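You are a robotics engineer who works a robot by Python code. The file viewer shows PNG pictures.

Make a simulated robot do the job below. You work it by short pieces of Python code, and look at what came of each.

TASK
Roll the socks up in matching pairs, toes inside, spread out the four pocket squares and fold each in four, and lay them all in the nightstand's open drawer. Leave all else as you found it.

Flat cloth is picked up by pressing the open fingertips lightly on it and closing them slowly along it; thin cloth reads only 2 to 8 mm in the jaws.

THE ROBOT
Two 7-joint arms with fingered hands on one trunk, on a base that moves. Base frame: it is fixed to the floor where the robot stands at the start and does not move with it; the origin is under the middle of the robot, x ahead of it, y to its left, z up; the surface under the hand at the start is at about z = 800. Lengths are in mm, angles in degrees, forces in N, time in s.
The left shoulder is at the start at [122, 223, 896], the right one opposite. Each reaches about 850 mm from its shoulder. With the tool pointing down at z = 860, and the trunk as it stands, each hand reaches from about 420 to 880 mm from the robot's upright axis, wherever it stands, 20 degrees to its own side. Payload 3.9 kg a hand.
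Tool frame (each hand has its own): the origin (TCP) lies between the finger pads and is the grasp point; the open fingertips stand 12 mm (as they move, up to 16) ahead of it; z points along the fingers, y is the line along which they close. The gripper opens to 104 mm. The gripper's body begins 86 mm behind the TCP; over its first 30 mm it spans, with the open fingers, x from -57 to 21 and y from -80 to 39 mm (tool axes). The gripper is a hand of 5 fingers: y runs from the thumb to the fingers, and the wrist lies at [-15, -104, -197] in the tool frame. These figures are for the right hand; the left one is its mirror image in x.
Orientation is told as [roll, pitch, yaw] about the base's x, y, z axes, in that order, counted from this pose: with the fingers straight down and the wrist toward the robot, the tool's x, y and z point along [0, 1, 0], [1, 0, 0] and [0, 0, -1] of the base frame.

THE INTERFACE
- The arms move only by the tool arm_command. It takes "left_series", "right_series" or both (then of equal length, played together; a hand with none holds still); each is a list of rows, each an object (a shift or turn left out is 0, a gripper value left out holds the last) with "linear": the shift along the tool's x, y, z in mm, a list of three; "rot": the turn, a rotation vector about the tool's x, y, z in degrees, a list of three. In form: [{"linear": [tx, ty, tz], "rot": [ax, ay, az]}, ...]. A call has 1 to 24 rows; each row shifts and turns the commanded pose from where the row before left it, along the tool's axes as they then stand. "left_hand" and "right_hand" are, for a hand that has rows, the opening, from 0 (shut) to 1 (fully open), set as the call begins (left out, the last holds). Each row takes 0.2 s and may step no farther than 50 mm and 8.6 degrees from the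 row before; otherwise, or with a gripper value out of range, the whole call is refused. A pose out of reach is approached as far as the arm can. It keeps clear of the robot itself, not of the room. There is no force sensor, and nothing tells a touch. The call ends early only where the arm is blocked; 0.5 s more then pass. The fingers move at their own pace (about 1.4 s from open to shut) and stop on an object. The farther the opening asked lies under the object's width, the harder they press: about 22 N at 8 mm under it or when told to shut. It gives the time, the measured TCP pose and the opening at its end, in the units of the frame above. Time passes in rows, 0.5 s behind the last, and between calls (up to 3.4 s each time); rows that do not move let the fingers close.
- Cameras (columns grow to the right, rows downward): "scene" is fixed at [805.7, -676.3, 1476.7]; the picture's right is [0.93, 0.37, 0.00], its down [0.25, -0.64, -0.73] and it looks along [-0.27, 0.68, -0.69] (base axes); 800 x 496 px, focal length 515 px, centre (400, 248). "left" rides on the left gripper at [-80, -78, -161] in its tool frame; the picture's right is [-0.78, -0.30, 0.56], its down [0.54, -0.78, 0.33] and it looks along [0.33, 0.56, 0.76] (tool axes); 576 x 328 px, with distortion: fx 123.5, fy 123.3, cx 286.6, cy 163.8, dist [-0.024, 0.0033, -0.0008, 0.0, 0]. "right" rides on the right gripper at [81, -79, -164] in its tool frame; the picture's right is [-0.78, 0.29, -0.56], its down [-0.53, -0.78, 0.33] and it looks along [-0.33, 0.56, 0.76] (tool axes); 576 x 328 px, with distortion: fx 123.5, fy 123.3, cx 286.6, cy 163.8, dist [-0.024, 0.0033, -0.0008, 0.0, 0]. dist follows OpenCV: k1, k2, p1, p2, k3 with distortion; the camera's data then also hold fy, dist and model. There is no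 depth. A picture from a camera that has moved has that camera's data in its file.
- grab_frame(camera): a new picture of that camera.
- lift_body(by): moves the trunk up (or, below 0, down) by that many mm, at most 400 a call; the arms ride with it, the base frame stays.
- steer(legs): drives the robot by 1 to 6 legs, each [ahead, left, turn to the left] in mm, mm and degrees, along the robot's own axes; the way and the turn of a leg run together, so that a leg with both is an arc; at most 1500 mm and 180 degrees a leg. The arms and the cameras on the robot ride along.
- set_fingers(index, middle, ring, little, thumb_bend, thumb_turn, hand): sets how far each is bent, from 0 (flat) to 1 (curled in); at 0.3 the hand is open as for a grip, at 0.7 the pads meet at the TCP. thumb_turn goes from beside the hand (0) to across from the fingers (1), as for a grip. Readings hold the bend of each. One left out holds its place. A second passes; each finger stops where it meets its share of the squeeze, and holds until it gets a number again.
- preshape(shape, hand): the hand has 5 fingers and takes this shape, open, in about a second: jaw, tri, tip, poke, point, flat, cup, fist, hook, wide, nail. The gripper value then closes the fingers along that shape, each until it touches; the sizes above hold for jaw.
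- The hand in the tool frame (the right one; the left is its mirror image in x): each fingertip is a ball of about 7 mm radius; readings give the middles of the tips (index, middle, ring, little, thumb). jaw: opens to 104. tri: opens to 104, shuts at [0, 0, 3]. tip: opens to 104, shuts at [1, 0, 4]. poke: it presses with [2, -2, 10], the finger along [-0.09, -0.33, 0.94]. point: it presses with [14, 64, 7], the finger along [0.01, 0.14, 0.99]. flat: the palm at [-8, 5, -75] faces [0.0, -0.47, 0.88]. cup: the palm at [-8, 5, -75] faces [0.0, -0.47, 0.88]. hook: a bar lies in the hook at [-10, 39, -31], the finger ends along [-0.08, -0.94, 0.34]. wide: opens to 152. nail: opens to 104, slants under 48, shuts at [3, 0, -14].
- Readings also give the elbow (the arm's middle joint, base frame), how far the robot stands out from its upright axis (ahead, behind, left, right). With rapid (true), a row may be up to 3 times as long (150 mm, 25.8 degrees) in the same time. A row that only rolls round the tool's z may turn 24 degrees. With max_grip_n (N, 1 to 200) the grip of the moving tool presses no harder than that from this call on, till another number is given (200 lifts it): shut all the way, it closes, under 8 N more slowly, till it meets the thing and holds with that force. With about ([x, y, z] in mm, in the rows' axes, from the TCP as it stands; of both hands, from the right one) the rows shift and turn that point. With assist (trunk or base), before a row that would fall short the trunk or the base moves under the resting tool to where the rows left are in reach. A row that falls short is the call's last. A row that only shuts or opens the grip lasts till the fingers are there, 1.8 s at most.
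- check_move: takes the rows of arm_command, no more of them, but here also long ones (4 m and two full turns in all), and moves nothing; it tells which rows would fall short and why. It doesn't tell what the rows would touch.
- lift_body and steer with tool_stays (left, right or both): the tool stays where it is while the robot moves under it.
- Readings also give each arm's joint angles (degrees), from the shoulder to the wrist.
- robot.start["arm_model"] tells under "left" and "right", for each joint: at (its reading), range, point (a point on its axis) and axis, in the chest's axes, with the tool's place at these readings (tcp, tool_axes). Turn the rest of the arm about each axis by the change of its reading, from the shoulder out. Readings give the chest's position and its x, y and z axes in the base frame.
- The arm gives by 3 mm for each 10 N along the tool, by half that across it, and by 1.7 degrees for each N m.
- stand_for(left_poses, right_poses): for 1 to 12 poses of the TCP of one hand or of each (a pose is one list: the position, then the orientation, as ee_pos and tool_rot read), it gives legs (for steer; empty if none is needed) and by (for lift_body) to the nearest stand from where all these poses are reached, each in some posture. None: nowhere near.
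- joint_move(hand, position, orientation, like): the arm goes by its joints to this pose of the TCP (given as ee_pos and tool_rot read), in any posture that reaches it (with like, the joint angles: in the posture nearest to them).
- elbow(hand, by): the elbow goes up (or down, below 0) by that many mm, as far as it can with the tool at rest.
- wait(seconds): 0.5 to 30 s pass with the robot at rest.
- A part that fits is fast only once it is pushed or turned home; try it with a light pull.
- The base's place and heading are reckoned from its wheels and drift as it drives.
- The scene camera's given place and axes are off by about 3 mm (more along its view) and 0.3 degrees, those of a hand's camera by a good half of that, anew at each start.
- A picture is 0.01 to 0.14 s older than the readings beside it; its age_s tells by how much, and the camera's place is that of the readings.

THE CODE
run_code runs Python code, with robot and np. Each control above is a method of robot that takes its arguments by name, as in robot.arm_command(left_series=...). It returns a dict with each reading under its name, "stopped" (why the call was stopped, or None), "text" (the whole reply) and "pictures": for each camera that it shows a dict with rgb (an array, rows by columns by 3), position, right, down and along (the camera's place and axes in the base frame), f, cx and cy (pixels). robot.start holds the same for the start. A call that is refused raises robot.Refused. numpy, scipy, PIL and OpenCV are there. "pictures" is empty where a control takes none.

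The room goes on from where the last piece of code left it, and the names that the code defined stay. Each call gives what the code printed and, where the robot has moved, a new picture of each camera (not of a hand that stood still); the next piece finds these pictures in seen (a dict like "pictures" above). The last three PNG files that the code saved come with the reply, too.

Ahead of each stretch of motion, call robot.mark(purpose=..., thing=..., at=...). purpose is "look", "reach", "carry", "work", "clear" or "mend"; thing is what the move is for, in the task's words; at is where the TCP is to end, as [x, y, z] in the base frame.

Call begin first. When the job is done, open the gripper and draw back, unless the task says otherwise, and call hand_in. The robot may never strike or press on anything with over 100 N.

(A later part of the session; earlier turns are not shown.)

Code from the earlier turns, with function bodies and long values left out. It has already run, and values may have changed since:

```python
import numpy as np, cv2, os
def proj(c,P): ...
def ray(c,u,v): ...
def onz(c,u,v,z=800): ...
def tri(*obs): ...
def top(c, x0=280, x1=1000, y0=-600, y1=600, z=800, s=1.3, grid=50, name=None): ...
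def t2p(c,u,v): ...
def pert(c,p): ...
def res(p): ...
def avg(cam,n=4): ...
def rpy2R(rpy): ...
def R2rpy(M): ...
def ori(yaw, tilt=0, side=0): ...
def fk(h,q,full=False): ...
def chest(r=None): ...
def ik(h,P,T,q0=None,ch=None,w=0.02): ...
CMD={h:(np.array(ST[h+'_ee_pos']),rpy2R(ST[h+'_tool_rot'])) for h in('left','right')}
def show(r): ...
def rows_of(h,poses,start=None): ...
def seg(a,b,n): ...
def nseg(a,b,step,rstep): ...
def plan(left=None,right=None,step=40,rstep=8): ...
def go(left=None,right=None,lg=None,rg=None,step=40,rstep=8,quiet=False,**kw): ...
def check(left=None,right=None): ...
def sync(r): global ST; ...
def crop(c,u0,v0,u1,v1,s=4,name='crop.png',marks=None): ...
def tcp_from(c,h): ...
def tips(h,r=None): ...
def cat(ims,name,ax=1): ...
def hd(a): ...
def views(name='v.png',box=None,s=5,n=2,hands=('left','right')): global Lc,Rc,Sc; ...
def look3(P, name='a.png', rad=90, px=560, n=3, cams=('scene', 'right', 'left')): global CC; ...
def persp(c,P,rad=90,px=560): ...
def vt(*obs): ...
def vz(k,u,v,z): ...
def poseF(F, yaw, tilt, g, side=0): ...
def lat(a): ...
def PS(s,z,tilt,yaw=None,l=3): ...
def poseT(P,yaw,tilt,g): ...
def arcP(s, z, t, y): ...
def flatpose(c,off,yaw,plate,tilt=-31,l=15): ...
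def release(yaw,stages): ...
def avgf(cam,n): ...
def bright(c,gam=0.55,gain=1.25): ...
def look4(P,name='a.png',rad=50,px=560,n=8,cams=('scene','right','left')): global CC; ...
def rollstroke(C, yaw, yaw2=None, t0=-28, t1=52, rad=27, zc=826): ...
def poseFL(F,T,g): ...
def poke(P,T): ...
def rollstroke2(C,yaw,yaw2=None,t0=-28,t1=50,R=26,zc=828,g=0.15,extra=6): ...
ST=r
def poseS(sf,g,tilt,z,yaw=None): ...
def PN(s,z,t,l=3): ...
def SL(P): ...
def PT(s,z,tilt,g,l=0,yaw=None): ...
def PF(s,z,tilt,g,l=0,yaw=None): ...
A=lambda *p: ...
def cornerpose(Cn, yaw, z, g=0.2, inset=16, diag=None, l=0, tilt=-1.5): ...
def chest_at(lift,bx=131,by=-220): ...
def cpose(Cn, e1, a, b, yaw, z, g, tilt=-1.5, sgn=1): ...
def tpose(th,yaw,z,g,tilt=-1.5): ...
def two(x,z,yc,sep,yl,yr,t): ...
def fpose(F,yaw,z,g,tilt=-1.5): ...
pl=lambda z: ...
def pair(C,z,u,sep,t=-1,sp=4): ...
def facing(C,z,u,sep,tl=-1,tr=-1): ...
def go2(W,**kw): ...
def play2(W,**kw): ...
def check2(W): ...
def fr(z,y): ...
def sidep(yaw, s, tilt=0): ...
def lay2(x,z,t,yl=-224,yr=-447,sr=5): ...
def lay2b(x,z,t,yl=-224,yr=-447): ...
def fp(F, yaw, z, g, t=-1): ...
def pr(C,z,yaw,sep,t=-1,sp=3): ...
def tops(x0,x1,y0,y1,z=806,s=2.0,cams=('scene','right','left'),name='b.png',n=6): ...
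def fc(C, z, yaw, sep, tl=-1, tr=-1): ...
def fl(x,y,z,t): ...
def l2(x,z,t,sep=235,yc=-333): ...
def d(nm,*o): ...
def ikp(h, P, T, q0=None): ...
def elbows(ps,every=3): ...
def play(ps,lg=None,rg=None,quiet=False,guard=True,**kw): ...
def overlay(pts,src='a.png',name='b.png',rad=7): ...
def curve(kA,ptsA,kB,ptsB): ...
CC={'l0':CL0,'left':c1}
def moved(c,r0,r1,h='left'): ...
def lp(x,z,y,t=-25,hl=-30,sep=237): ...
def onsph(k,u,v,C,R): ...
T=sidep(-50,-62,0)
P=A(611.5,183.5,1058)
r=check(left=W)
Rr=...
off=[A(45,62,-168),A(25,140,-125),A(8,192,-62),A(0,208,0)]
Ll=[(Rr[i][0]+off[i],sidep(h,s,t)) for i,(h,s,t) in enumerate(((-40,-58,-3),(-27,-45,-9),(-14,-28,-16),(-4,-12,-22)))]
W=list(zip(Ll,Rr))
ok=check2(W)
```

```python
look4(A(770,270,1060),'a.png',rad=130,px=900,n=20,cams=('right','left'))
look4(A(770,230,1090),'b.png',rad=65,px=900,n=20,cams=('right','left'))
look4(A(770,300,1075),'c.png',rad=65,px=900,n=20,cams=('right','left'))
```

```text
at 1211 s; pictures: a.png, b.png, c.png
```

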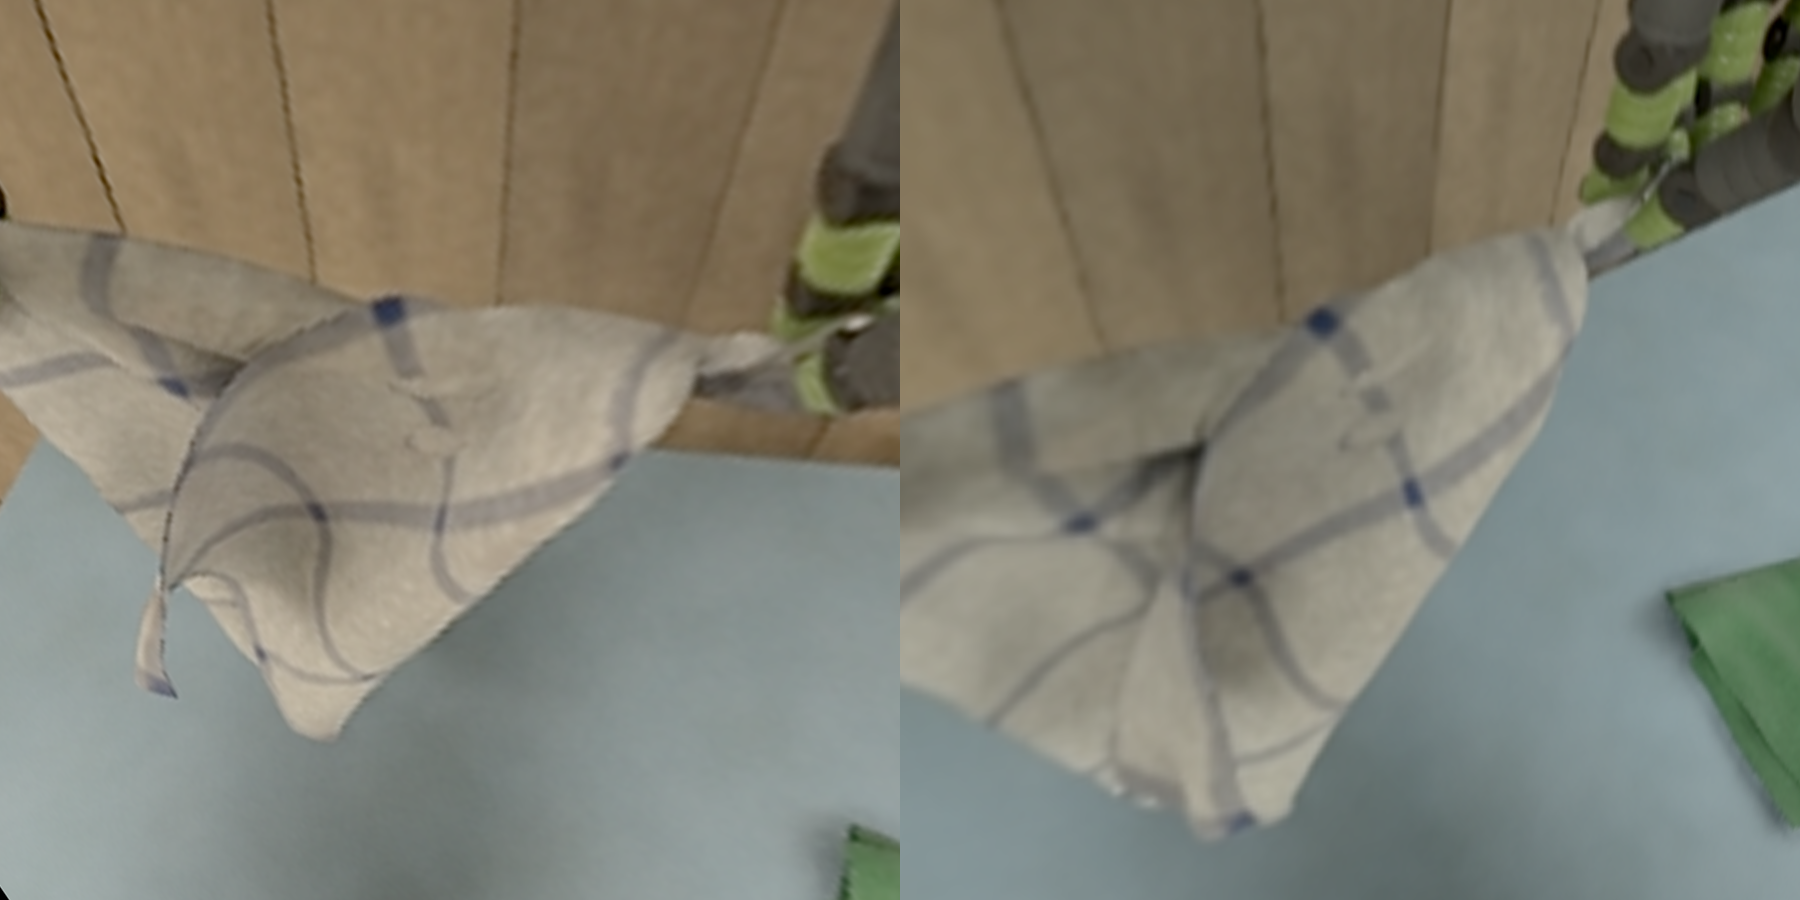

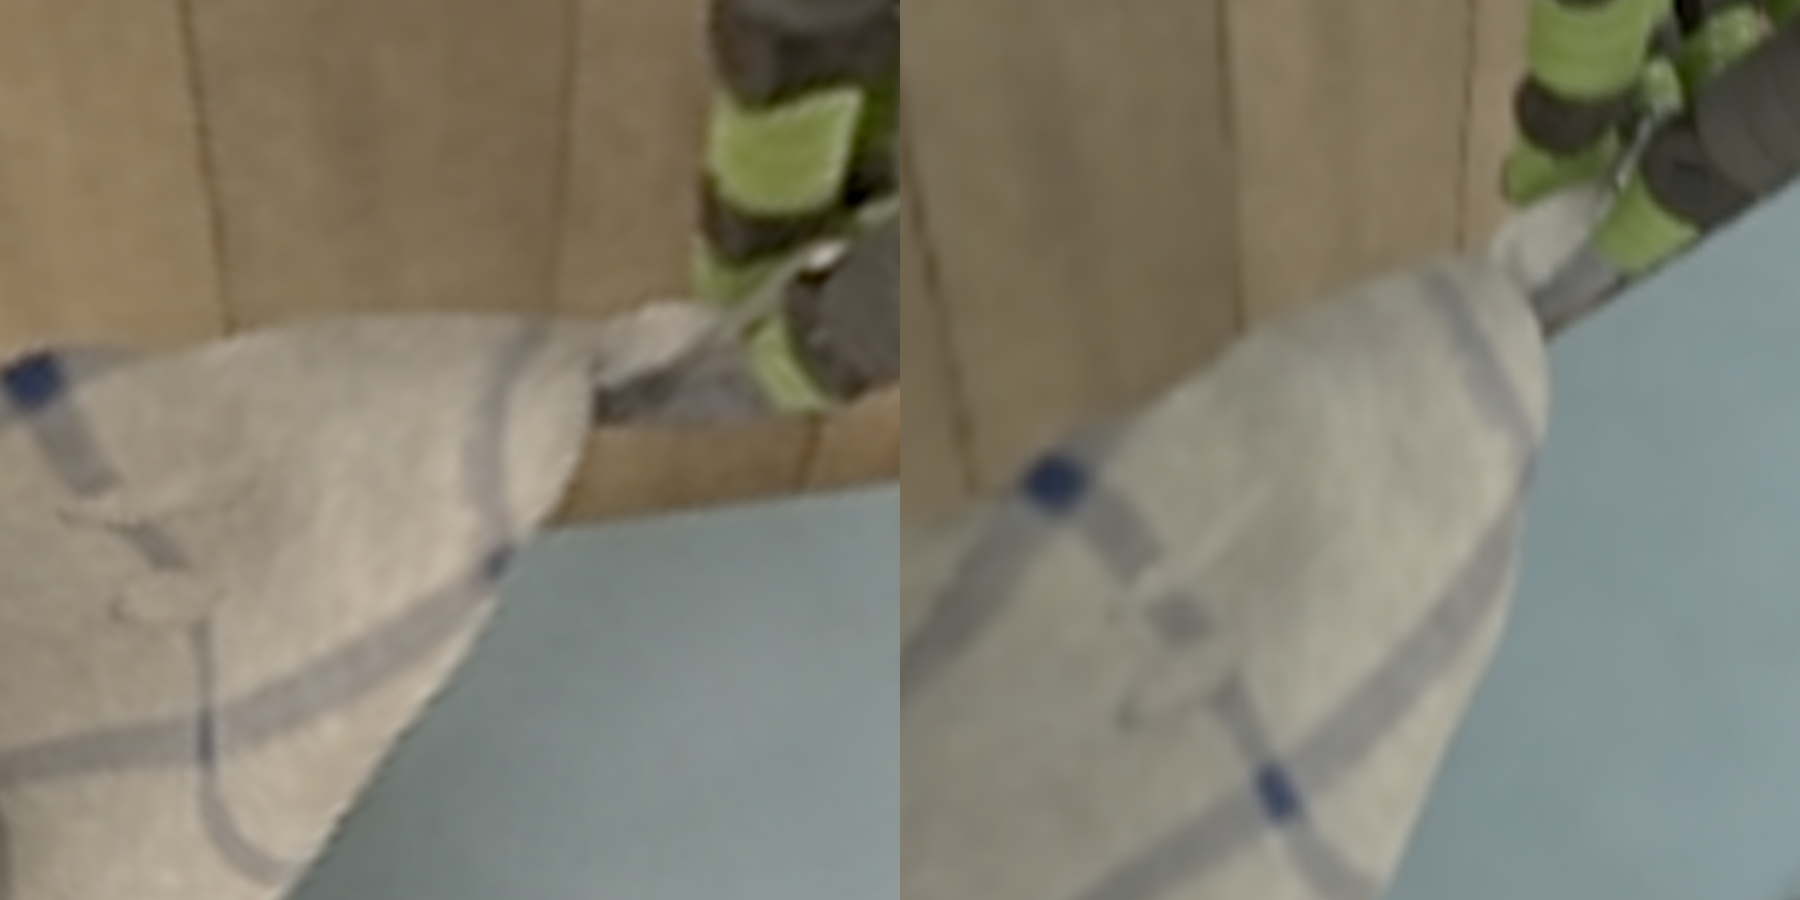

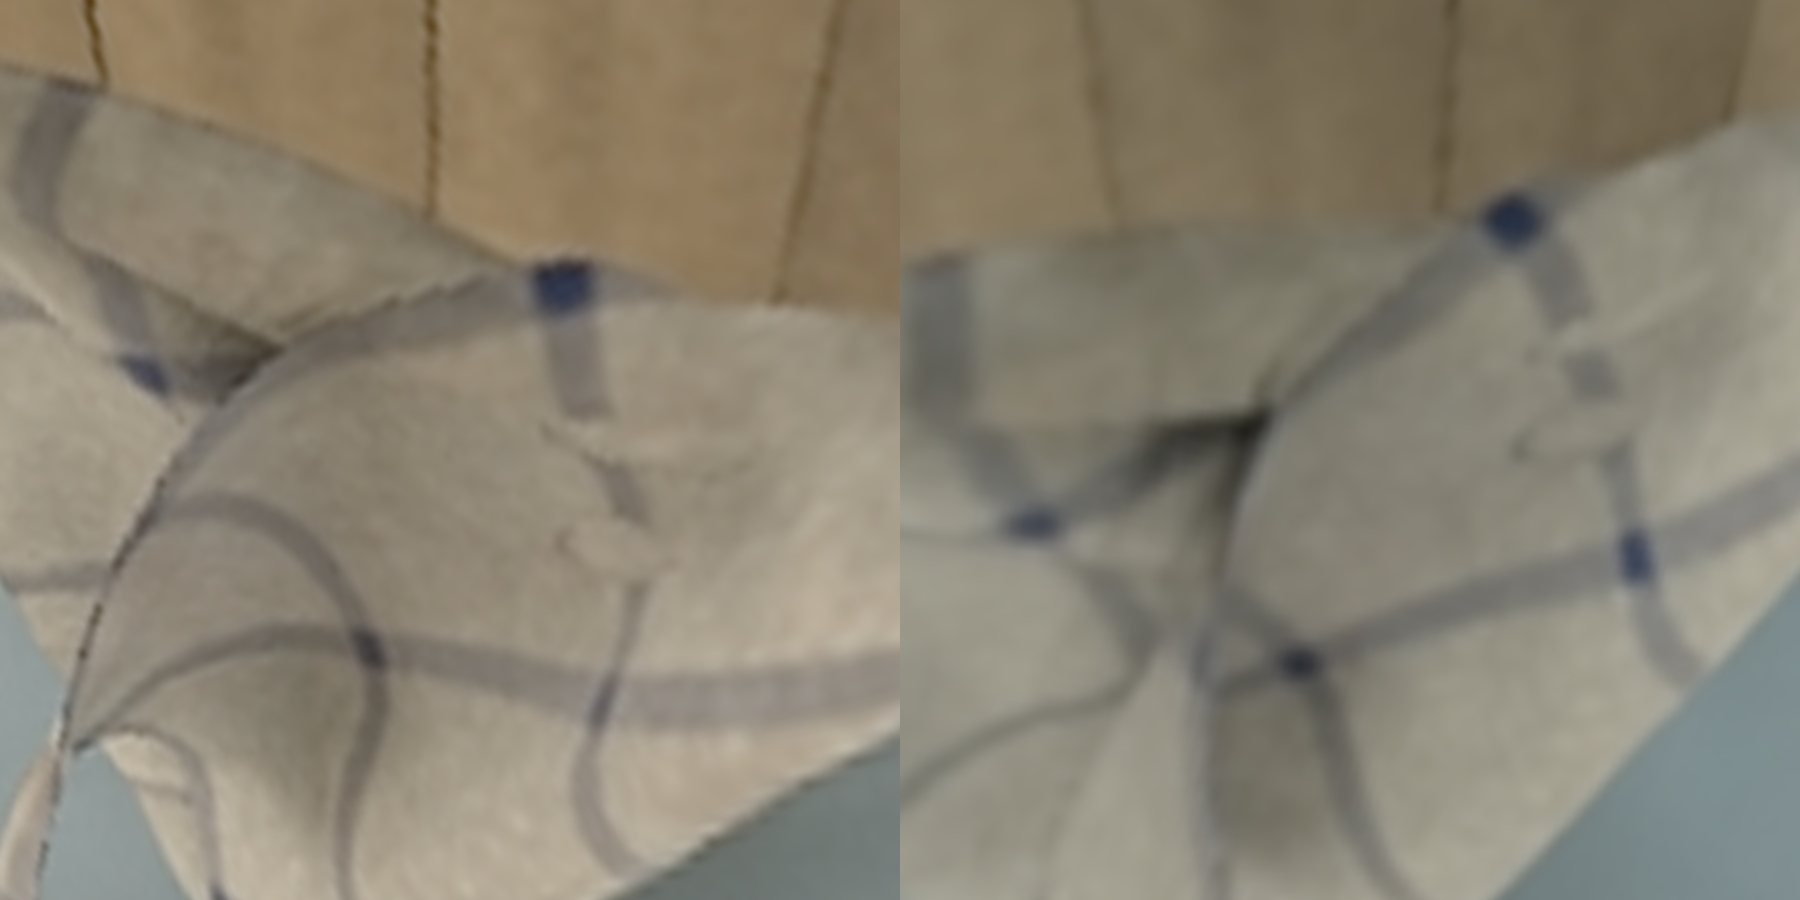

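```python
W=[((A(700,335,1222),sidep(-4,0,-18)),(A(705,195,1095),sidep(5,28,-12)))]
W2=[((A(700,335,1222),sidep(-4,0,-18)),(A(704,185,1100),sidep(5,30,-11))),
    ((A(700,335,1222),sidep(-4,0,-18)),(A(700,150,1110),sidep(5,38,-7))),
    ((A(700,335,1222),sidep(-4,0,-18)),(A(690,120,1060),sidep(5,52,0)))]
ok=check2(W+W2);print(ok)
print(elbows(plan([w[0] for w in W+W2],[w[1] for w in W+W2])))
if ok:
    robot.mark(purpose='mend',thing='untwist grey pocket square',at=[700,335,1222])
    go2(W,step=30,max_grip_n=7,quiet=True)
    go(right=[w[1] for w in W2],step=[6,20,30],rg=.35,max_grip_n=7)
    Lp=CMD['left'][0]
    for i in range(3): look4(A(700,315,1040),'a.png',rad=200,px=620,n=8)
```

```text
every row is in reach
left fingertips at the last pose, as now bent (base frame): [[705.0, 331.0, 1219.0], [705.0, 350.0, 1218.0], [703.0, 365.0, 1221.0], [702.0, 380.0, 1233.0], [696.0, 338.0, 1215.0]]
right fingertips at the last pose, as now bent (base frame): [[694.0, 127.0, 1062.0], [691.0, 115.0, 1047.0], [692.0, 101.0, 1038.0], [696.0, 83.0, 1034.0], [683.0, 121.0, 1057.0]]
True
{'left': array([[ 392.,  627., 1172.],
       [ 392.,  590., 1246.],
       [ 391.,  590., 1248.],
       [ 391.,  590., 1248.]]), 'right': array([[ 470., -135., 1195.],
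       [ 462., -183., 1161.],
       [ 440., -230., 1140.],
       [ 411., -270., 1074.]])}
t 1215.2 stopped None
left [700.5, 337.2, 1220.6] [-0.1, -18.0, -3.9] w 0.0 err [ 0.5  2.2 -1.4] bend [0.7, 0.71, 0.72, 0.72, 0.7, 1.0] q [129, 42, -84, 94, 74, -80, 51]
right [690.5, 118.3, 1058.9] [51.5, -0.1, 4.8] w 35.3 err [ 0.5 -1.7 -1.1] bend [0.56, 0.56, 0.56, 0.56, 0.56, 1.0] q [84, 42, -61, 100, 82, -52, 67]
at 1219 s; pictures: scene, right, left, a.png
```

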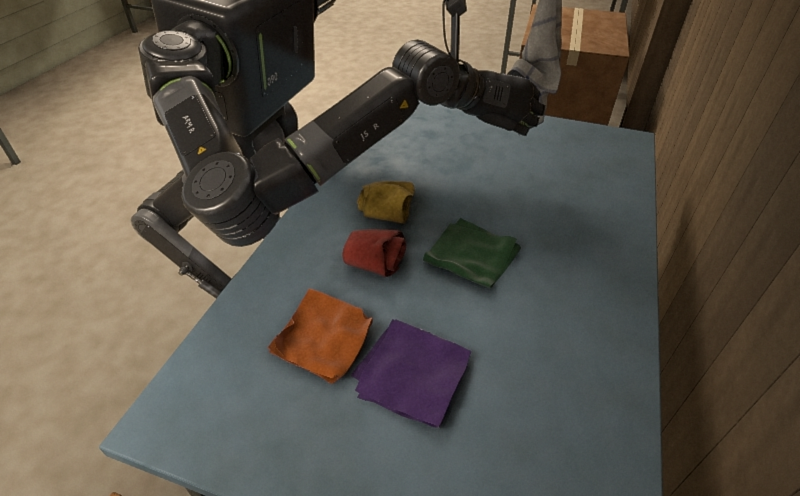

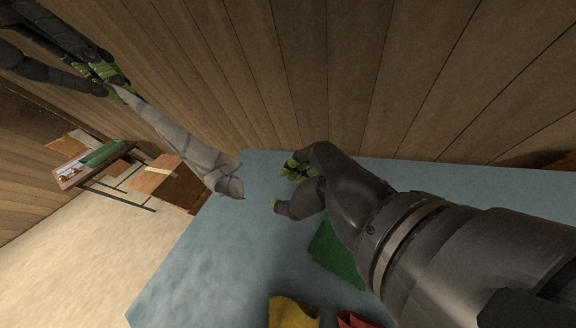

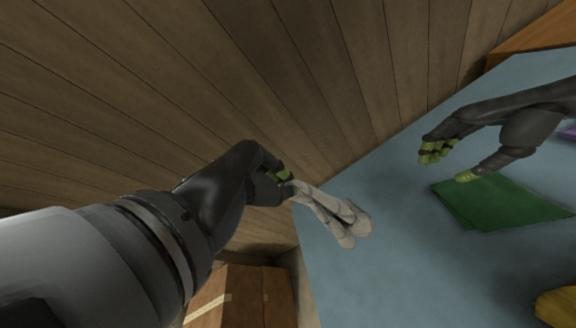

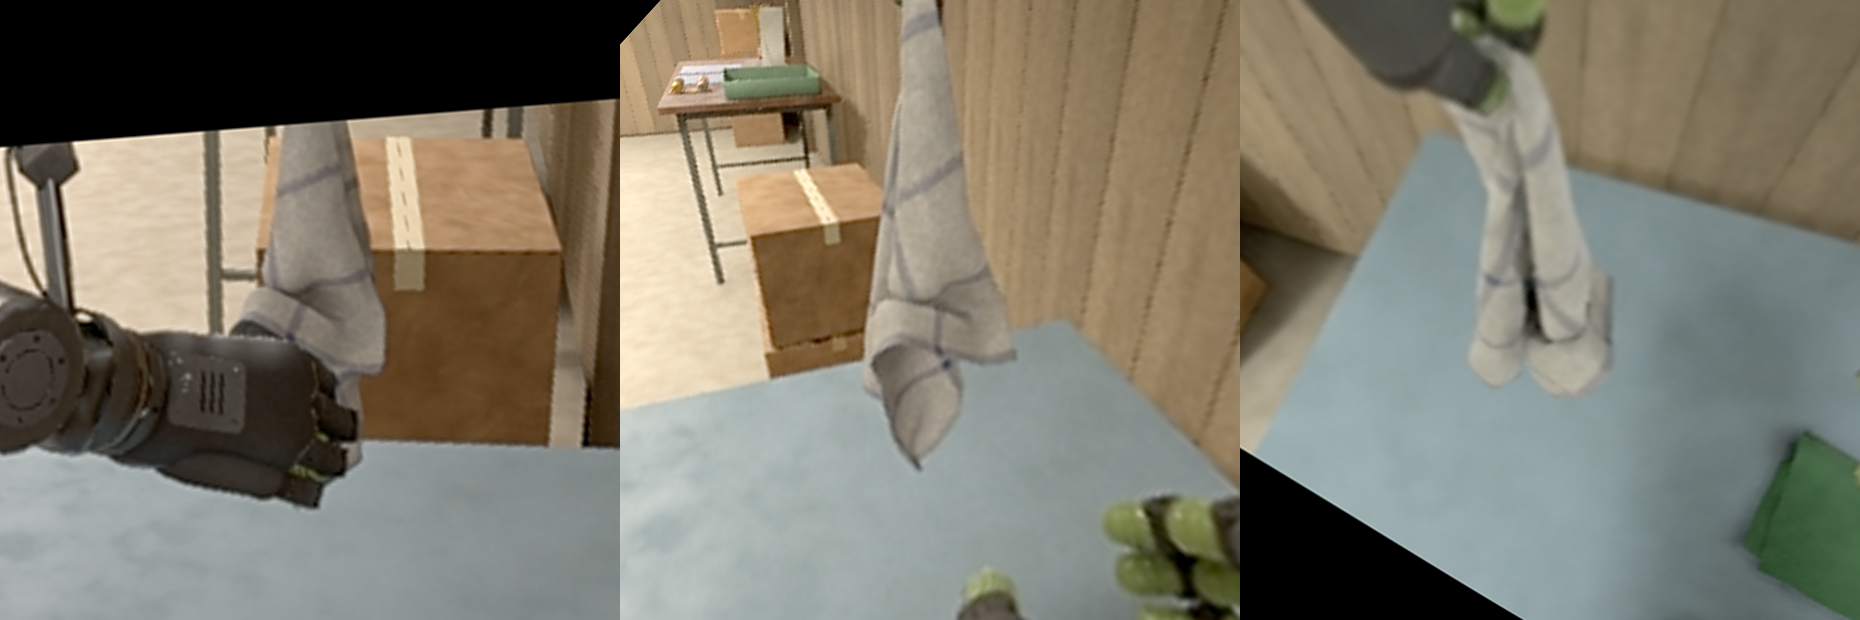

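```python
look4(A(700,310,1000),'a.png',rad=110,px=620,n=20)
c=CC['right'];persp(c,A(700,310,1000),100,1100).save('b.png')
look4(A(700,310,1000),'a.png',rad=110,px=620,n=20)
```

```text
at 1219 s; pictures: b.png, a.png
```

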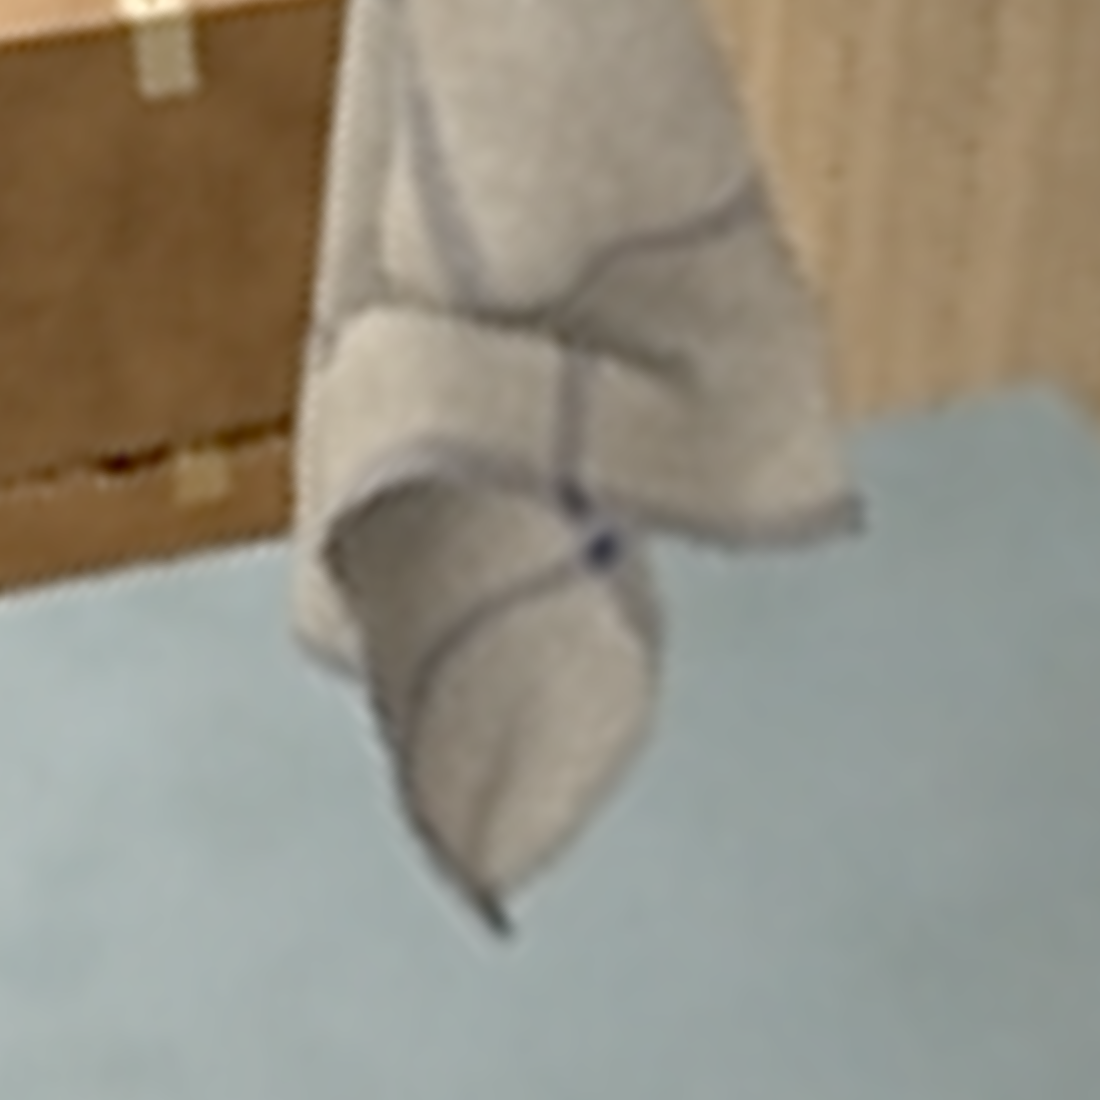

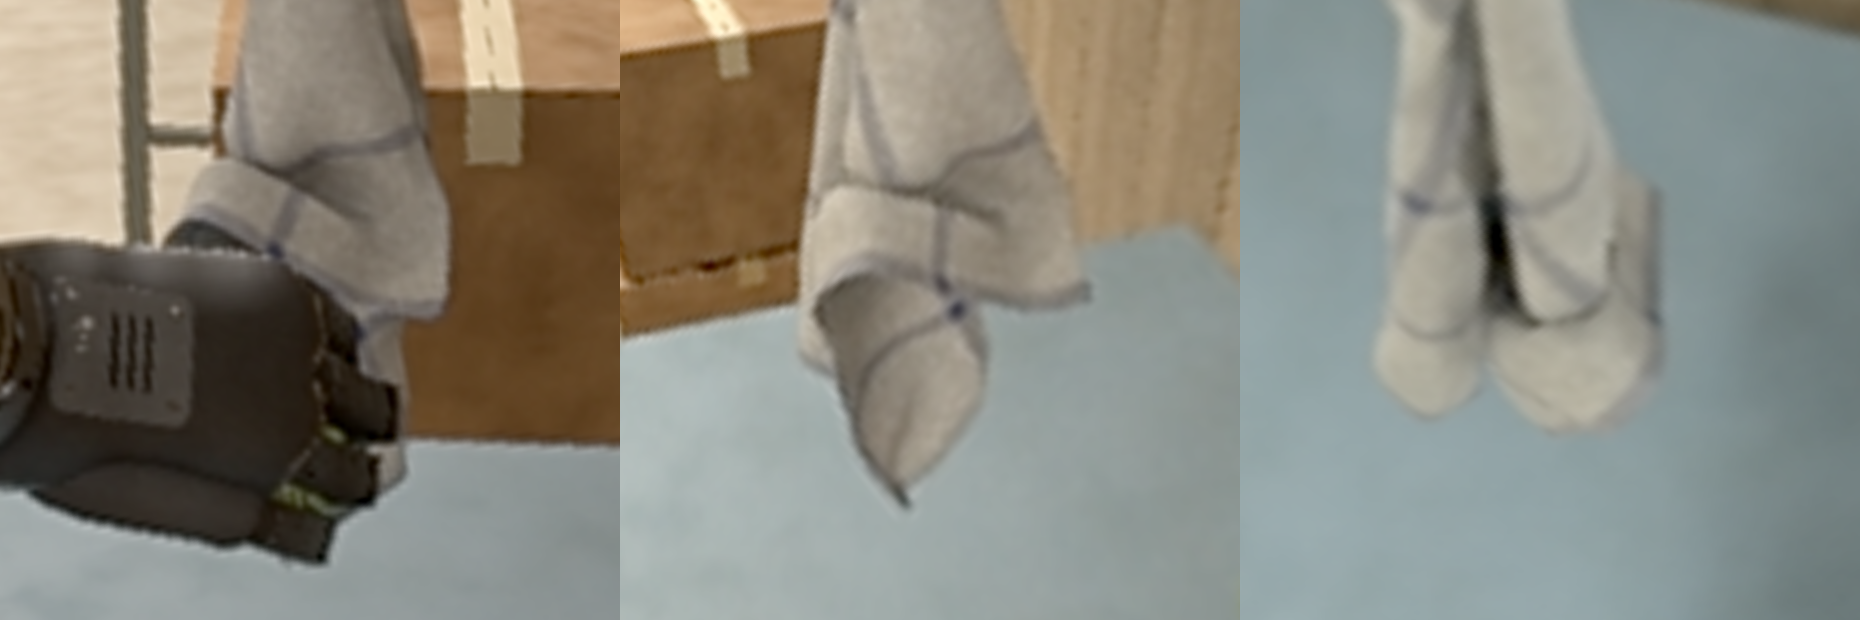

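```python
d('R',('scene',443,315),('right',1090,292),('left',1655,188))
d('dot1',('scene',274,247),('right',940,280))
d('dot2',('scene',362,323),('right',957,310))
d('arch',('scene',168,238),('right',815,305))
d('pucker',('scene',290,178),('right',935,192))
d('lobe',('scene',407,465),('right',950,455))
d('lobe2',('scene',402,370),('right',988,365))
for v in (490,500,515): d('B?%d'%v,('scene',375,v),('right',908,507))
d('D side',('right',800,350),('left',1425,418))
```

```text
R [ 750.1  287.4 1012.8] [2.0, 0.5, 1.5] 220
dot1 [ 691.8  272.3 1041.2] [0.0, 0.0] 192
dot2 [716.1 325.8 986.6] [1.7, 1.7] 236
arch [ 654.5  272.5 1041.4] [1.5, 1.5] 196
pucker [ 695.6  290.7 1059.7] [0.8, 0.8] 168
lobe [723.  326.7 919.7] [14.3, 14.3] 303
lobe2 [728.4 316.4 969.2] [6.3, 6.3] 255
B?490 [706.1 311.7 914.4] [20.5, 20.5] 309
B?500 [706.6 316.4 908.1] [19.6, 19.6] 315
B?515 [707.4 323.6 898.6] [18.1, 18.1] 324
D side [657.1 345.2 963.4] [0.1, 0.1] 262
at 1219 s; pictures: none, as the robot has not moved
```

```python
D2=A(716,326,987)
for R in (58,64,70): print(R,onsph('right',908,507,D2,R))
for y in (300,320,340,360,380):
    c,u,v=vt(('scene',385,495));o=c['position'];dd=c['along']+(u-c['cx'])/c['f']*c['right']+(v-c['cy'])/c['f']*c['down'];p=o+dd*(y-o[1])/dd[1]
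    c2=CC['right']['virt'];q=proj(c2,p) if False else None
    r=p-c2['position'];print(y,p.round(),(620+c2['cx']+c2['f']*(r@c2['right'])/(r@c2['along'])).round(),(c2['cy']+c2['f']*(r@c2['down'])/(r@c2['along'])).round())
print(CC['right']['position'])
```

```text
58 None
64 None
70 None
300 [728. 300. 932.] 1006.0 448.0
320 [727. 320. 921.] 985.0 435.0
340 [725. 340. 910.] 965.0 422.0
360 [724. 360. 899.] 948.0 411.0
380 [722. 380. 888.] 932.0 401.0
[ 617.6   34.9 1222.9]
at 1219 s; pictures: none, as the robot has not moved
```

```python
def ray(k,u,v):
    c,uu,vv=vt((k,u,v)); dd=c['along']+(uu-c['cx'])/c['f']*c['right']+(vv-c['cy'])/c['f']*c['down']; return c['position'],dd/np.linalg.norm(dd)
def pv(k,p):
    c=CC[k]['virt'];r=p-c['position'];return (round(list(CC).index(k)*2*c['cx']+c['cx']+c['f']*(r@c['right'])/(r@c['along'])),round(c['cy']+c['f']*(r@c['down'])/(r@c['along'])))
o,dd=ray('right',908,507)
for y in (240,260,280,300,320,340):
    p=o+dd*(y-o[1])/dd[1];print(p.round(),round(np.linalg.norm(p-D2)),round(np.linalg.norm(p-Lp)),pv('scene',p),pv('left',p))
```

```text
[672. 240. 981.] 97 260 (205, 445) (1712, 458)
[677. 260. 958.] 82 275 (229, 478) (1656, 443)
[683. 280. 934.] 77 293 (252, 510) (1607, 429)
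[688. 300. 911.] 85 313 (274, 541) (1563, 417)
[693. 320. 887.] 102 335 (295, 570) (1524, 407)
[698. 340. 864.] 125 358 (314, 597) (1489, 397)
at 1219 s; pictures: none, as the robot has not moved
```

```python
T=sidep(3,62,0);P=A(690,297,1004)
TL=CMD['left'][1]
W=[((A(700,335,1272),TL),(A(690,205,1035),T)),((A(700,335,1272),TL),(P,T))]
ok=check2(W);print(ok)
print(elbows(plan([w[0] for w in W],[w[1] for w in W])))
if ok:
    robot.mark(purpose='mend',thing='snag in grey pocket square',at=P.tolist())
    go2(W,step=[22,22],rg=.7,max_grip_n=7)
    Lp=CMD['left'][0]
    look4(A(690,297,1015),'a.png',rad=90,px=620,n=12)
```

```text
every row is in reach
left fingertips at the last pose, as now bent (base frame): [[705.0, 331.0, 1269.0], [705.0, 350.0, 1268.0], [703.0, 365.0, 1271.0], [702.0, 380.0, 1283.0], [696.0, 339.0, 1267.0]]
right fingertips at the last pose, as now bent (base frame): [[716.0, 303.0, 1006.0], [716.0, 295.0, 991.0], [718.0, 283.0, 978.0], [721.0, 266.0, 971.0], [664.0, 297.0, 1001.0]]
True
{'left': array([[ 390.,  584., 1255.],
       [ 390.,  572., 1270.],
       [ 389.,  572., 1271.]]), 'right': array([[ 422., -252., 1045.],
       [ 446., -194., 1002.],
       [ 460., -143.,  986.]])}
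t 1222.0 stopped None
left [700.4, 339.0, 1270.7] [-0.1, -18.0, -3.9] w 0.0 err [ 0.4  4.  -1.3] bend [0.7, 0.71, 0.72, 0.72, 0.7, 1.0] q [132, 38, -82, 86, 77, -84, 45]
right [690.9, 295.6, 1003.1] [61.6, -0.1, 3.0] w 74.9 err [ 0.9 -1.4 -0.9] bend [0.42, 0.42, 0.42, 0.45, 0.41, 0.99] q [75, 19, -65, 95, 51, -43, 93]
at 1222 s; pictures: scene, right, left, a.png
```

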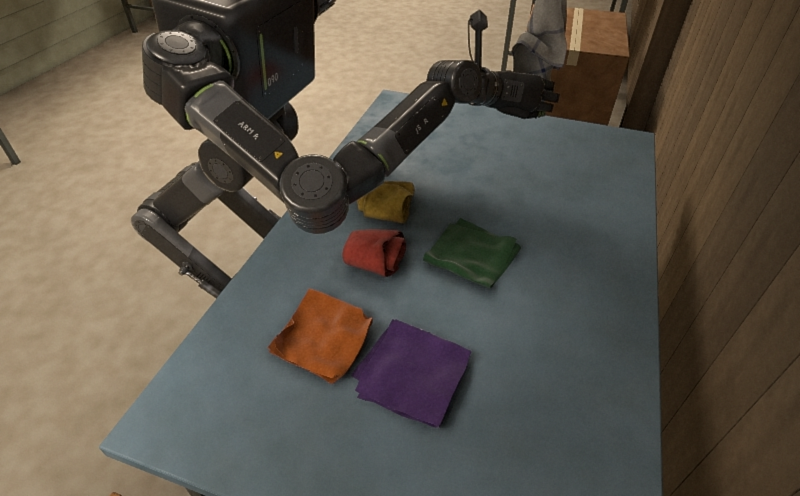

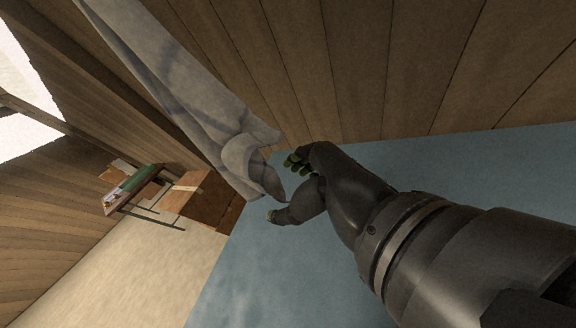

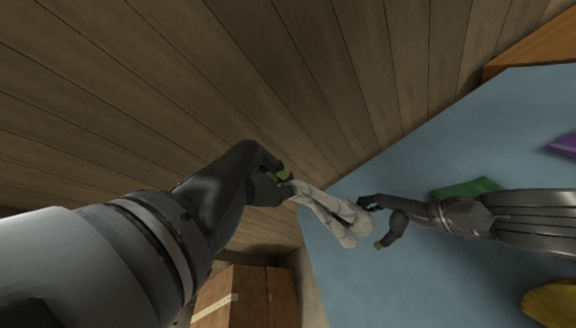

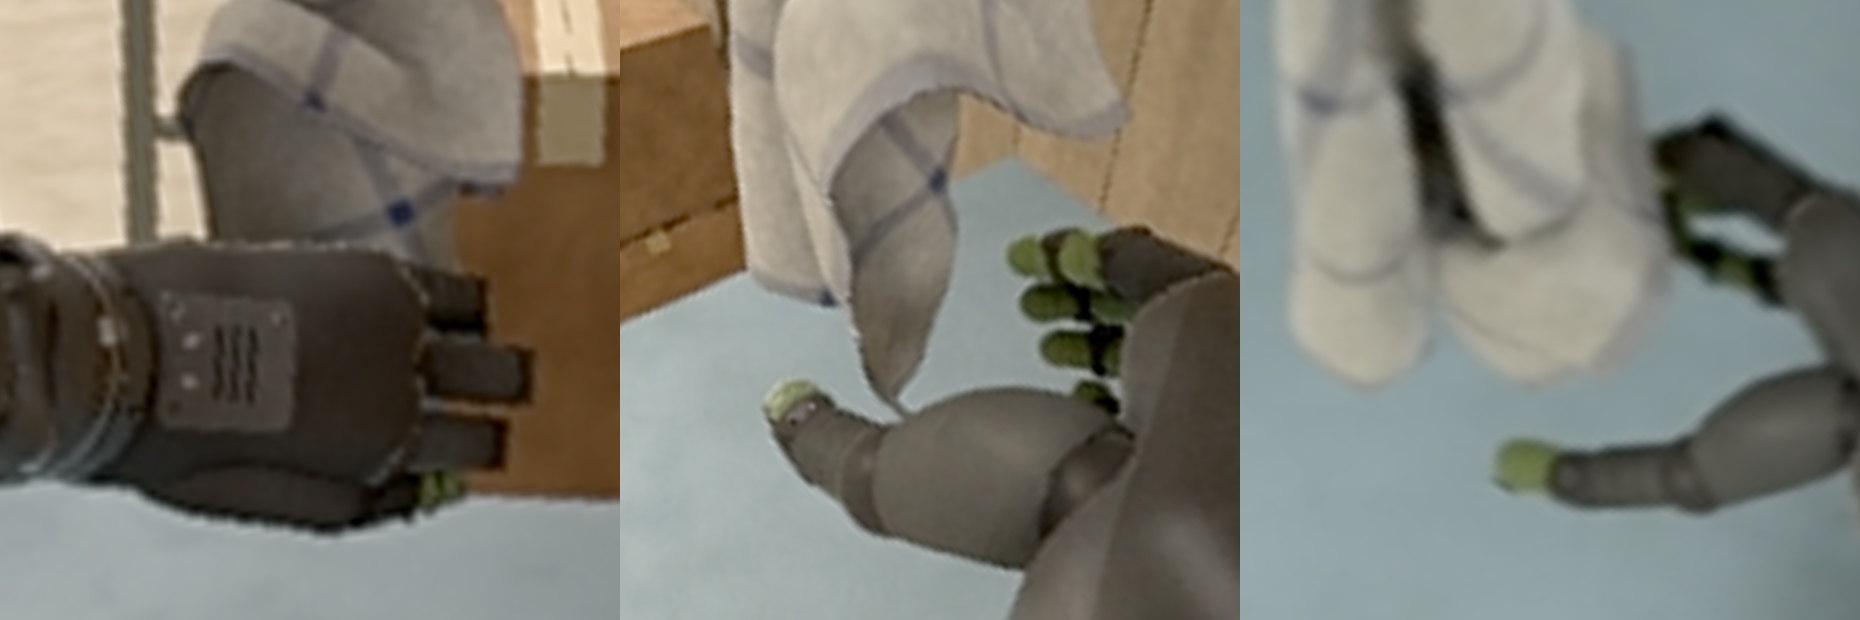

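```python
def x2(r1,r2):
    (o1,d1),(o2,d2)=r1,r2;M=np.array([d1,-d2]).T;t=np.linalg.lstsq(M,o2-o1,rcond=None)[0];a,b=o1+d1*t[0],o2+d2*t[1];return ((a+b)/2).round(1),np.linalg.norm(a-b).round(1)
print(x2((o+A(0,1.8,50),dd),ray('right',908,412)))
d('dot2',('scene',400,212),('right',938,182))
o2,d2=ray('right',898,330)
for y in (290,300,310,320,330): print((o2+d2*(y-o2[1])/d2[1]).round())
print(tips('right').round())
```

```text
(array([689.8, 311.1, 949.1]), np.float64(1.5))
Traceback (most recent call last):
  File "code19", line 7, in vt
    return tri(*o) if len(o)>1 else o[0]
           ~~~^^^^
  File "code2", line 29, in tri
    o,d=ray(c,u,v);M=np.eye(3)-np.outer(d,d);A+=M;b+=M@o;rs.append((o,M))
        ~~~^^^^^^^
  File "code451", line 2, in ray
    c,uu,vv=vt((k,u,v)); dd=c['along']+(uu-c['cx'])/c['f']*c['right']+(vv-c['cy'])/c['f']*c['down']; return c['position'],dd/np.linalg.norm(dd)
            ~~^^^^^^^^^
  File "code19", line 6, in vt
    c=CC[k]['virt'];o.append((c,u-ks.index(k)*2*c['cx'],v))
      ~~^^^
TypeError: unhashable type: 'dict'
at 1222 s; pictures: none, as the robot has not moved
```

```python
import linecache,ast
vray=ray
src=''.join(linecache.getlines('code2'))
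for nd in ast.parse(src).body:
    if isinstance(nd,ast.FunctionDef) and nd.name=='ray':
        s_=ast.get_source_segment(src,nd);print(s_);exec(s_)
# other names I may have overwritten just now
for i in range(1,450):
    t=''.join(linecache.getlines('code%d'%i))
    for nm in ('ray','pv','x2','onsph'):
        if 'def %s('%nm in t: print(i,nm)
d('dot2',('scene',400,212),('right',938,182))
o2,d2=vray('right',898,330)
for y in (290,300,310,320,330): print((o2+d2*(y-o2[1])/d2[1]).round())
print(tips('right').round())
```

```text
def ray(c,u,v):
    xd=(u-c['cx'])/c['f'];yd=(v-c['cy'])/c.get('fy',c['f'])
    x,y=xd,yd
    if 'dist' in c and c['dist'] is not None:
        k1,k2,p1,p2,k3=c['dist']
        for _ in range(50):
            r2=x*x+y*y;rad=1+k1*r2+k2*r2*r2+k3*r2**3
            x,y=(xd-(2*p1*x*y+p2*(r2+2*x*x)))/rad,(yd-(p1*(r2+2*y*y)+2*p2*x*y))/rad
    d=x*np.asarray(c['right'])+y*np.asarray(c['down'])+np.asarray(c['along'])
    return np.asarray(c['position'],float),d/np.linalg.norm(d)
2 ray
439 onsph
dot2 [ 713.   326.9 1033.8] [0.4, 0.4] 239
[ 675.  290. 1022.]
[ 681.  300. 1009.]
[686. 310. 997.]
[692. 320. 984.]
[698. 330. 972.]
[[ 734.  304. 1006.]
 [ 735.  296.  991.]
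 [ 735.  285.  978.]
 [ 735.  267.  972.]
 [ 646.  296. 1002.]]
at 1222 s; pictures: none, as the robot has not moved
```

```python
P=A(688,316,983);T=sidep(3,62,0)
go(right=[(P,T)],step=12,rg=.55,max_grip_n=7,quiet=True)
play(dict(right=[(P,T)]*6),rg=0,max_grip_n=10)
look4(A(690,312,1000),'a.png',rad=90,px=620,n=8)
```

```text
t 1226.9 stopped None
left [700.4, 339.1, 1270.7] [-0.1, -18.0, -3.9] w 0.0 err [ 0.4  4.1 -1.3] bend [0.7, 0.71, 0.72, 0.72, 0.7, 1.0] q [132, 38, -82, 86, 77, -84, 45]
right [689.8, 314.3, 982.3] [61.6, -0.1, 3.0] w 0.0 err [ 1.8 -1.7 -0.7] bend [0.69, 0.71, 0.72, 0.72, 0.7, 1.0] q [74, 17, -67, 93, 47, -41, 94]
at 1227 s; pictures: scene, right, a.png
```

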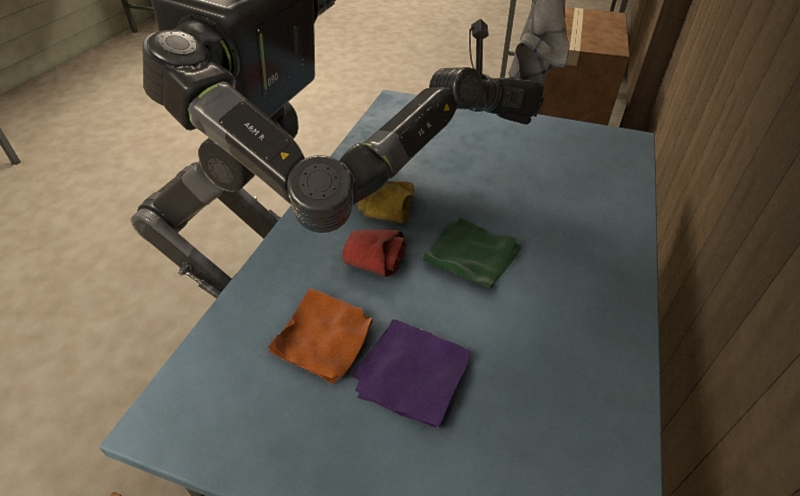

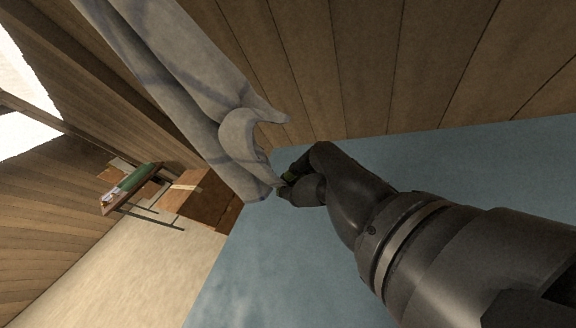

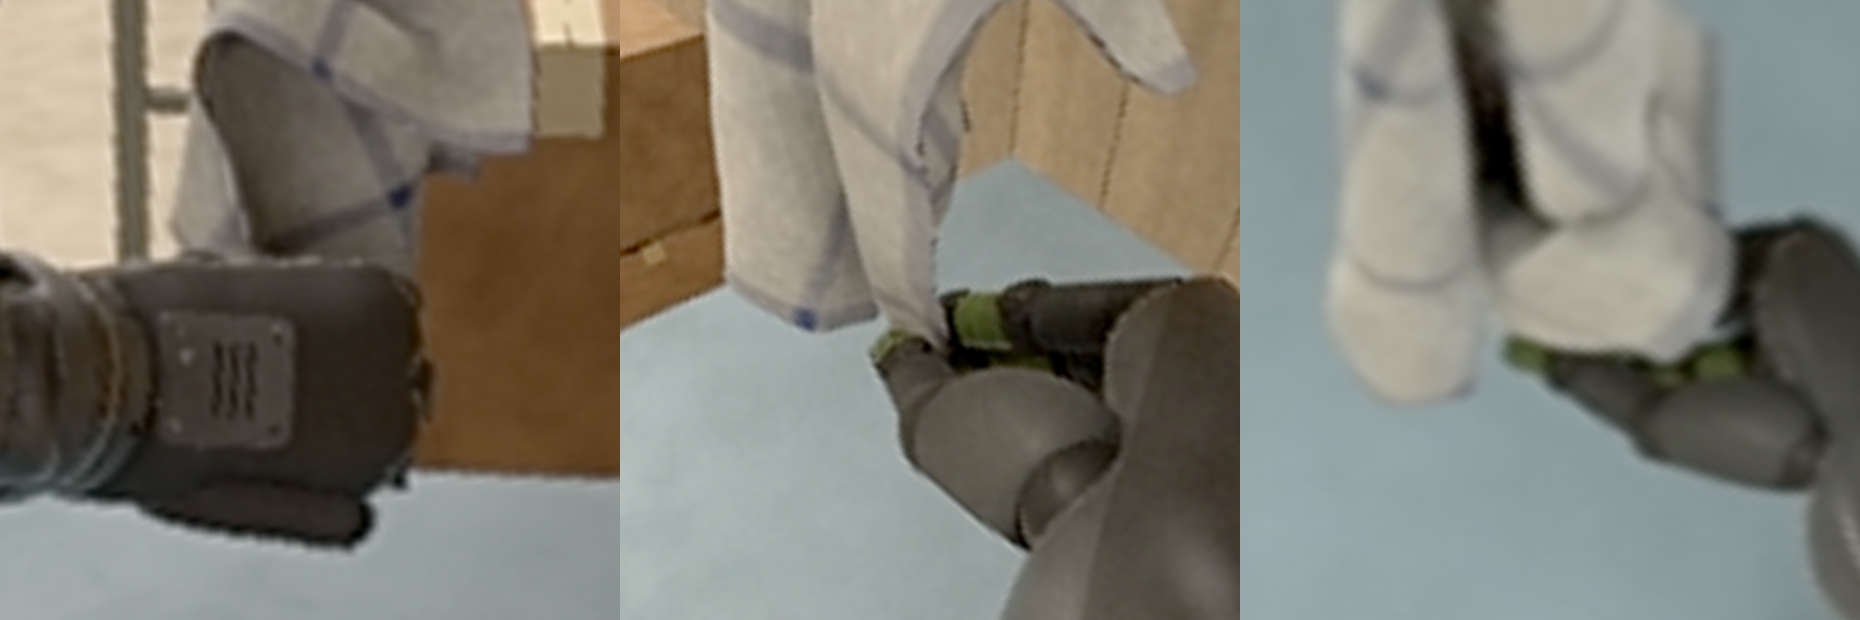

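```python
robot.mark(purpose='mend',thing='snag in grey pocket square',at=[688,200,985])
go(right=[(A(688,260,984),sidep(3,66,0)),(A(688,200,985),sidep(3,68,0))],step=[25,14],max_grip_n=10)
print(np.linalg.norm(np.array(ST['left_ee_pos'])-ST['right_ee_pos']))
look4(A(695,270,1100),'a.png',rad=170,px=620,n=8)
```

```text
t 1230.1 stopped None
left [700.7, 337.7, 1270.6] [-0.1, -18.0, -3.9] w 0.0 err [ 0.7  2.7 -1.4] bend [0.7, 0.71, 0.72, 0.72, 0.7, 1.0] q [132, 38, -82, 85, 77, -84, 45]
right [689.4, 198.2, 984.7] [67.6, -0.1, 2.7] w 0.0 err [ 1.4 -1.8 -0.3] bend [0.69, 0.71, 0.72, 0.72, 0.7, 1.0] q [70, 36, -64, 101, 63, -30, 84]
318.3186296778747
at 1230 s; pictures: scene, right, a.png
```

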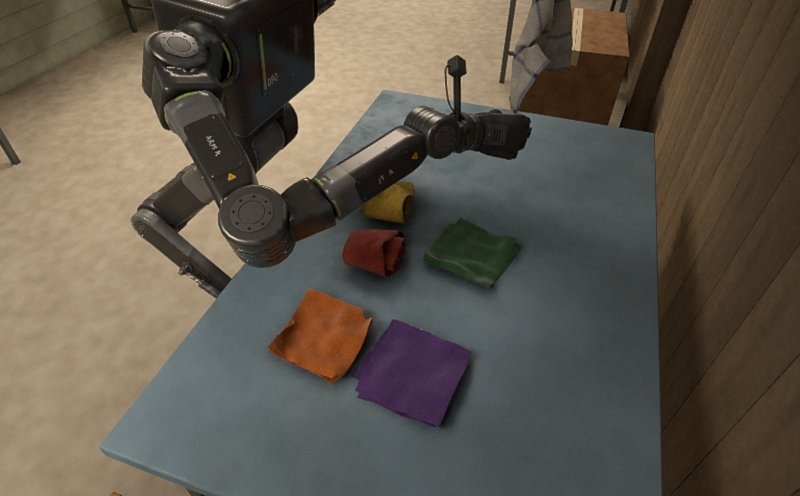

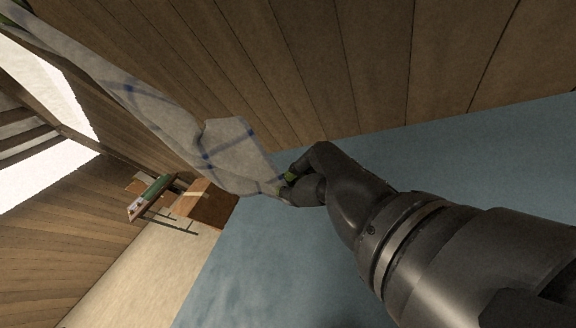

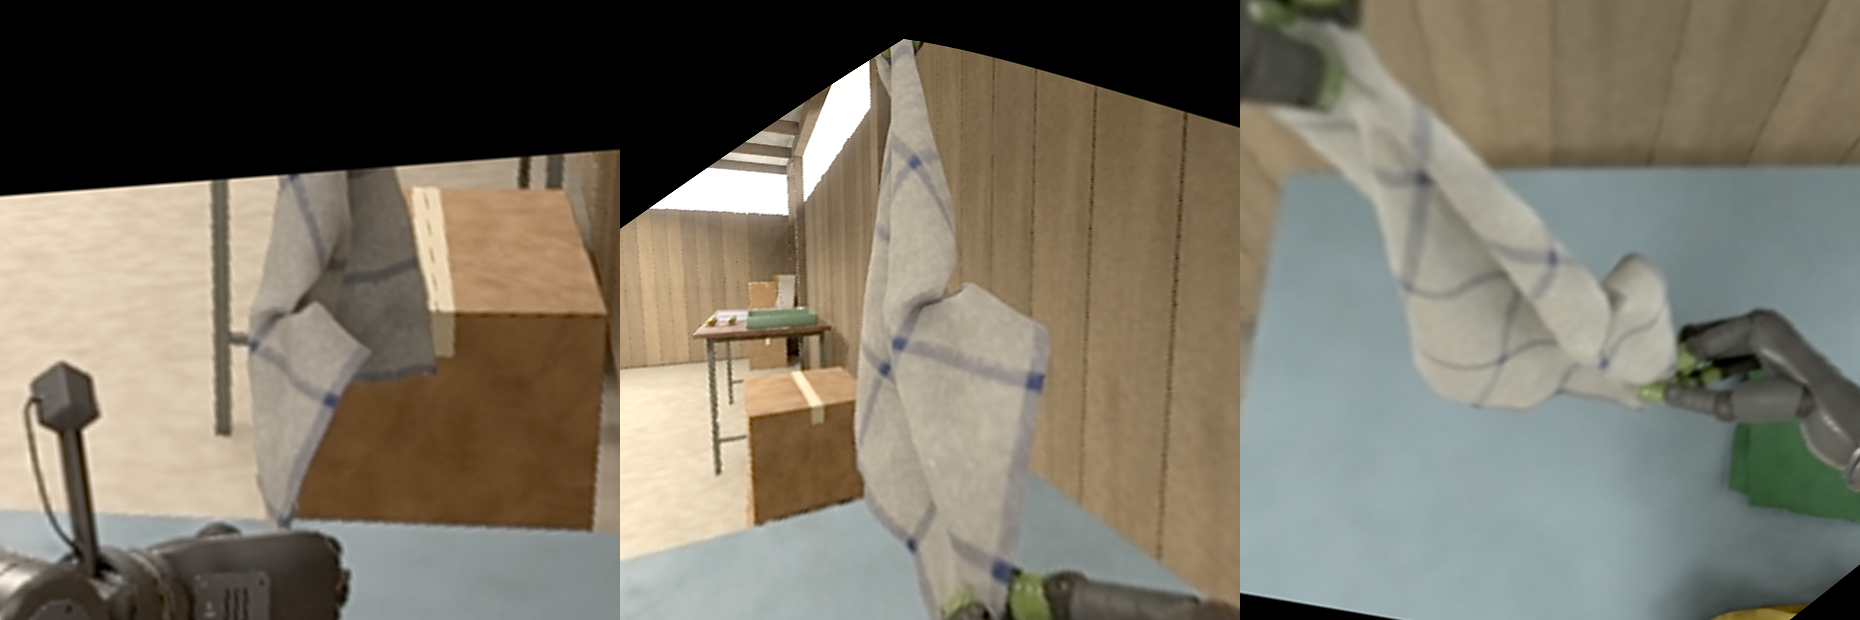

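```python
look4(A(700,255,1105),'a.png',rad=75,px=620,n=24)
persp(CC['right'],A(700,250,1100),60,1000).save('b.png')
look4(A(700,255,1105),'a.png',rad=75,px=620,n=24)
```

```text
at 1230 s; pictures: b.png, a.png
```

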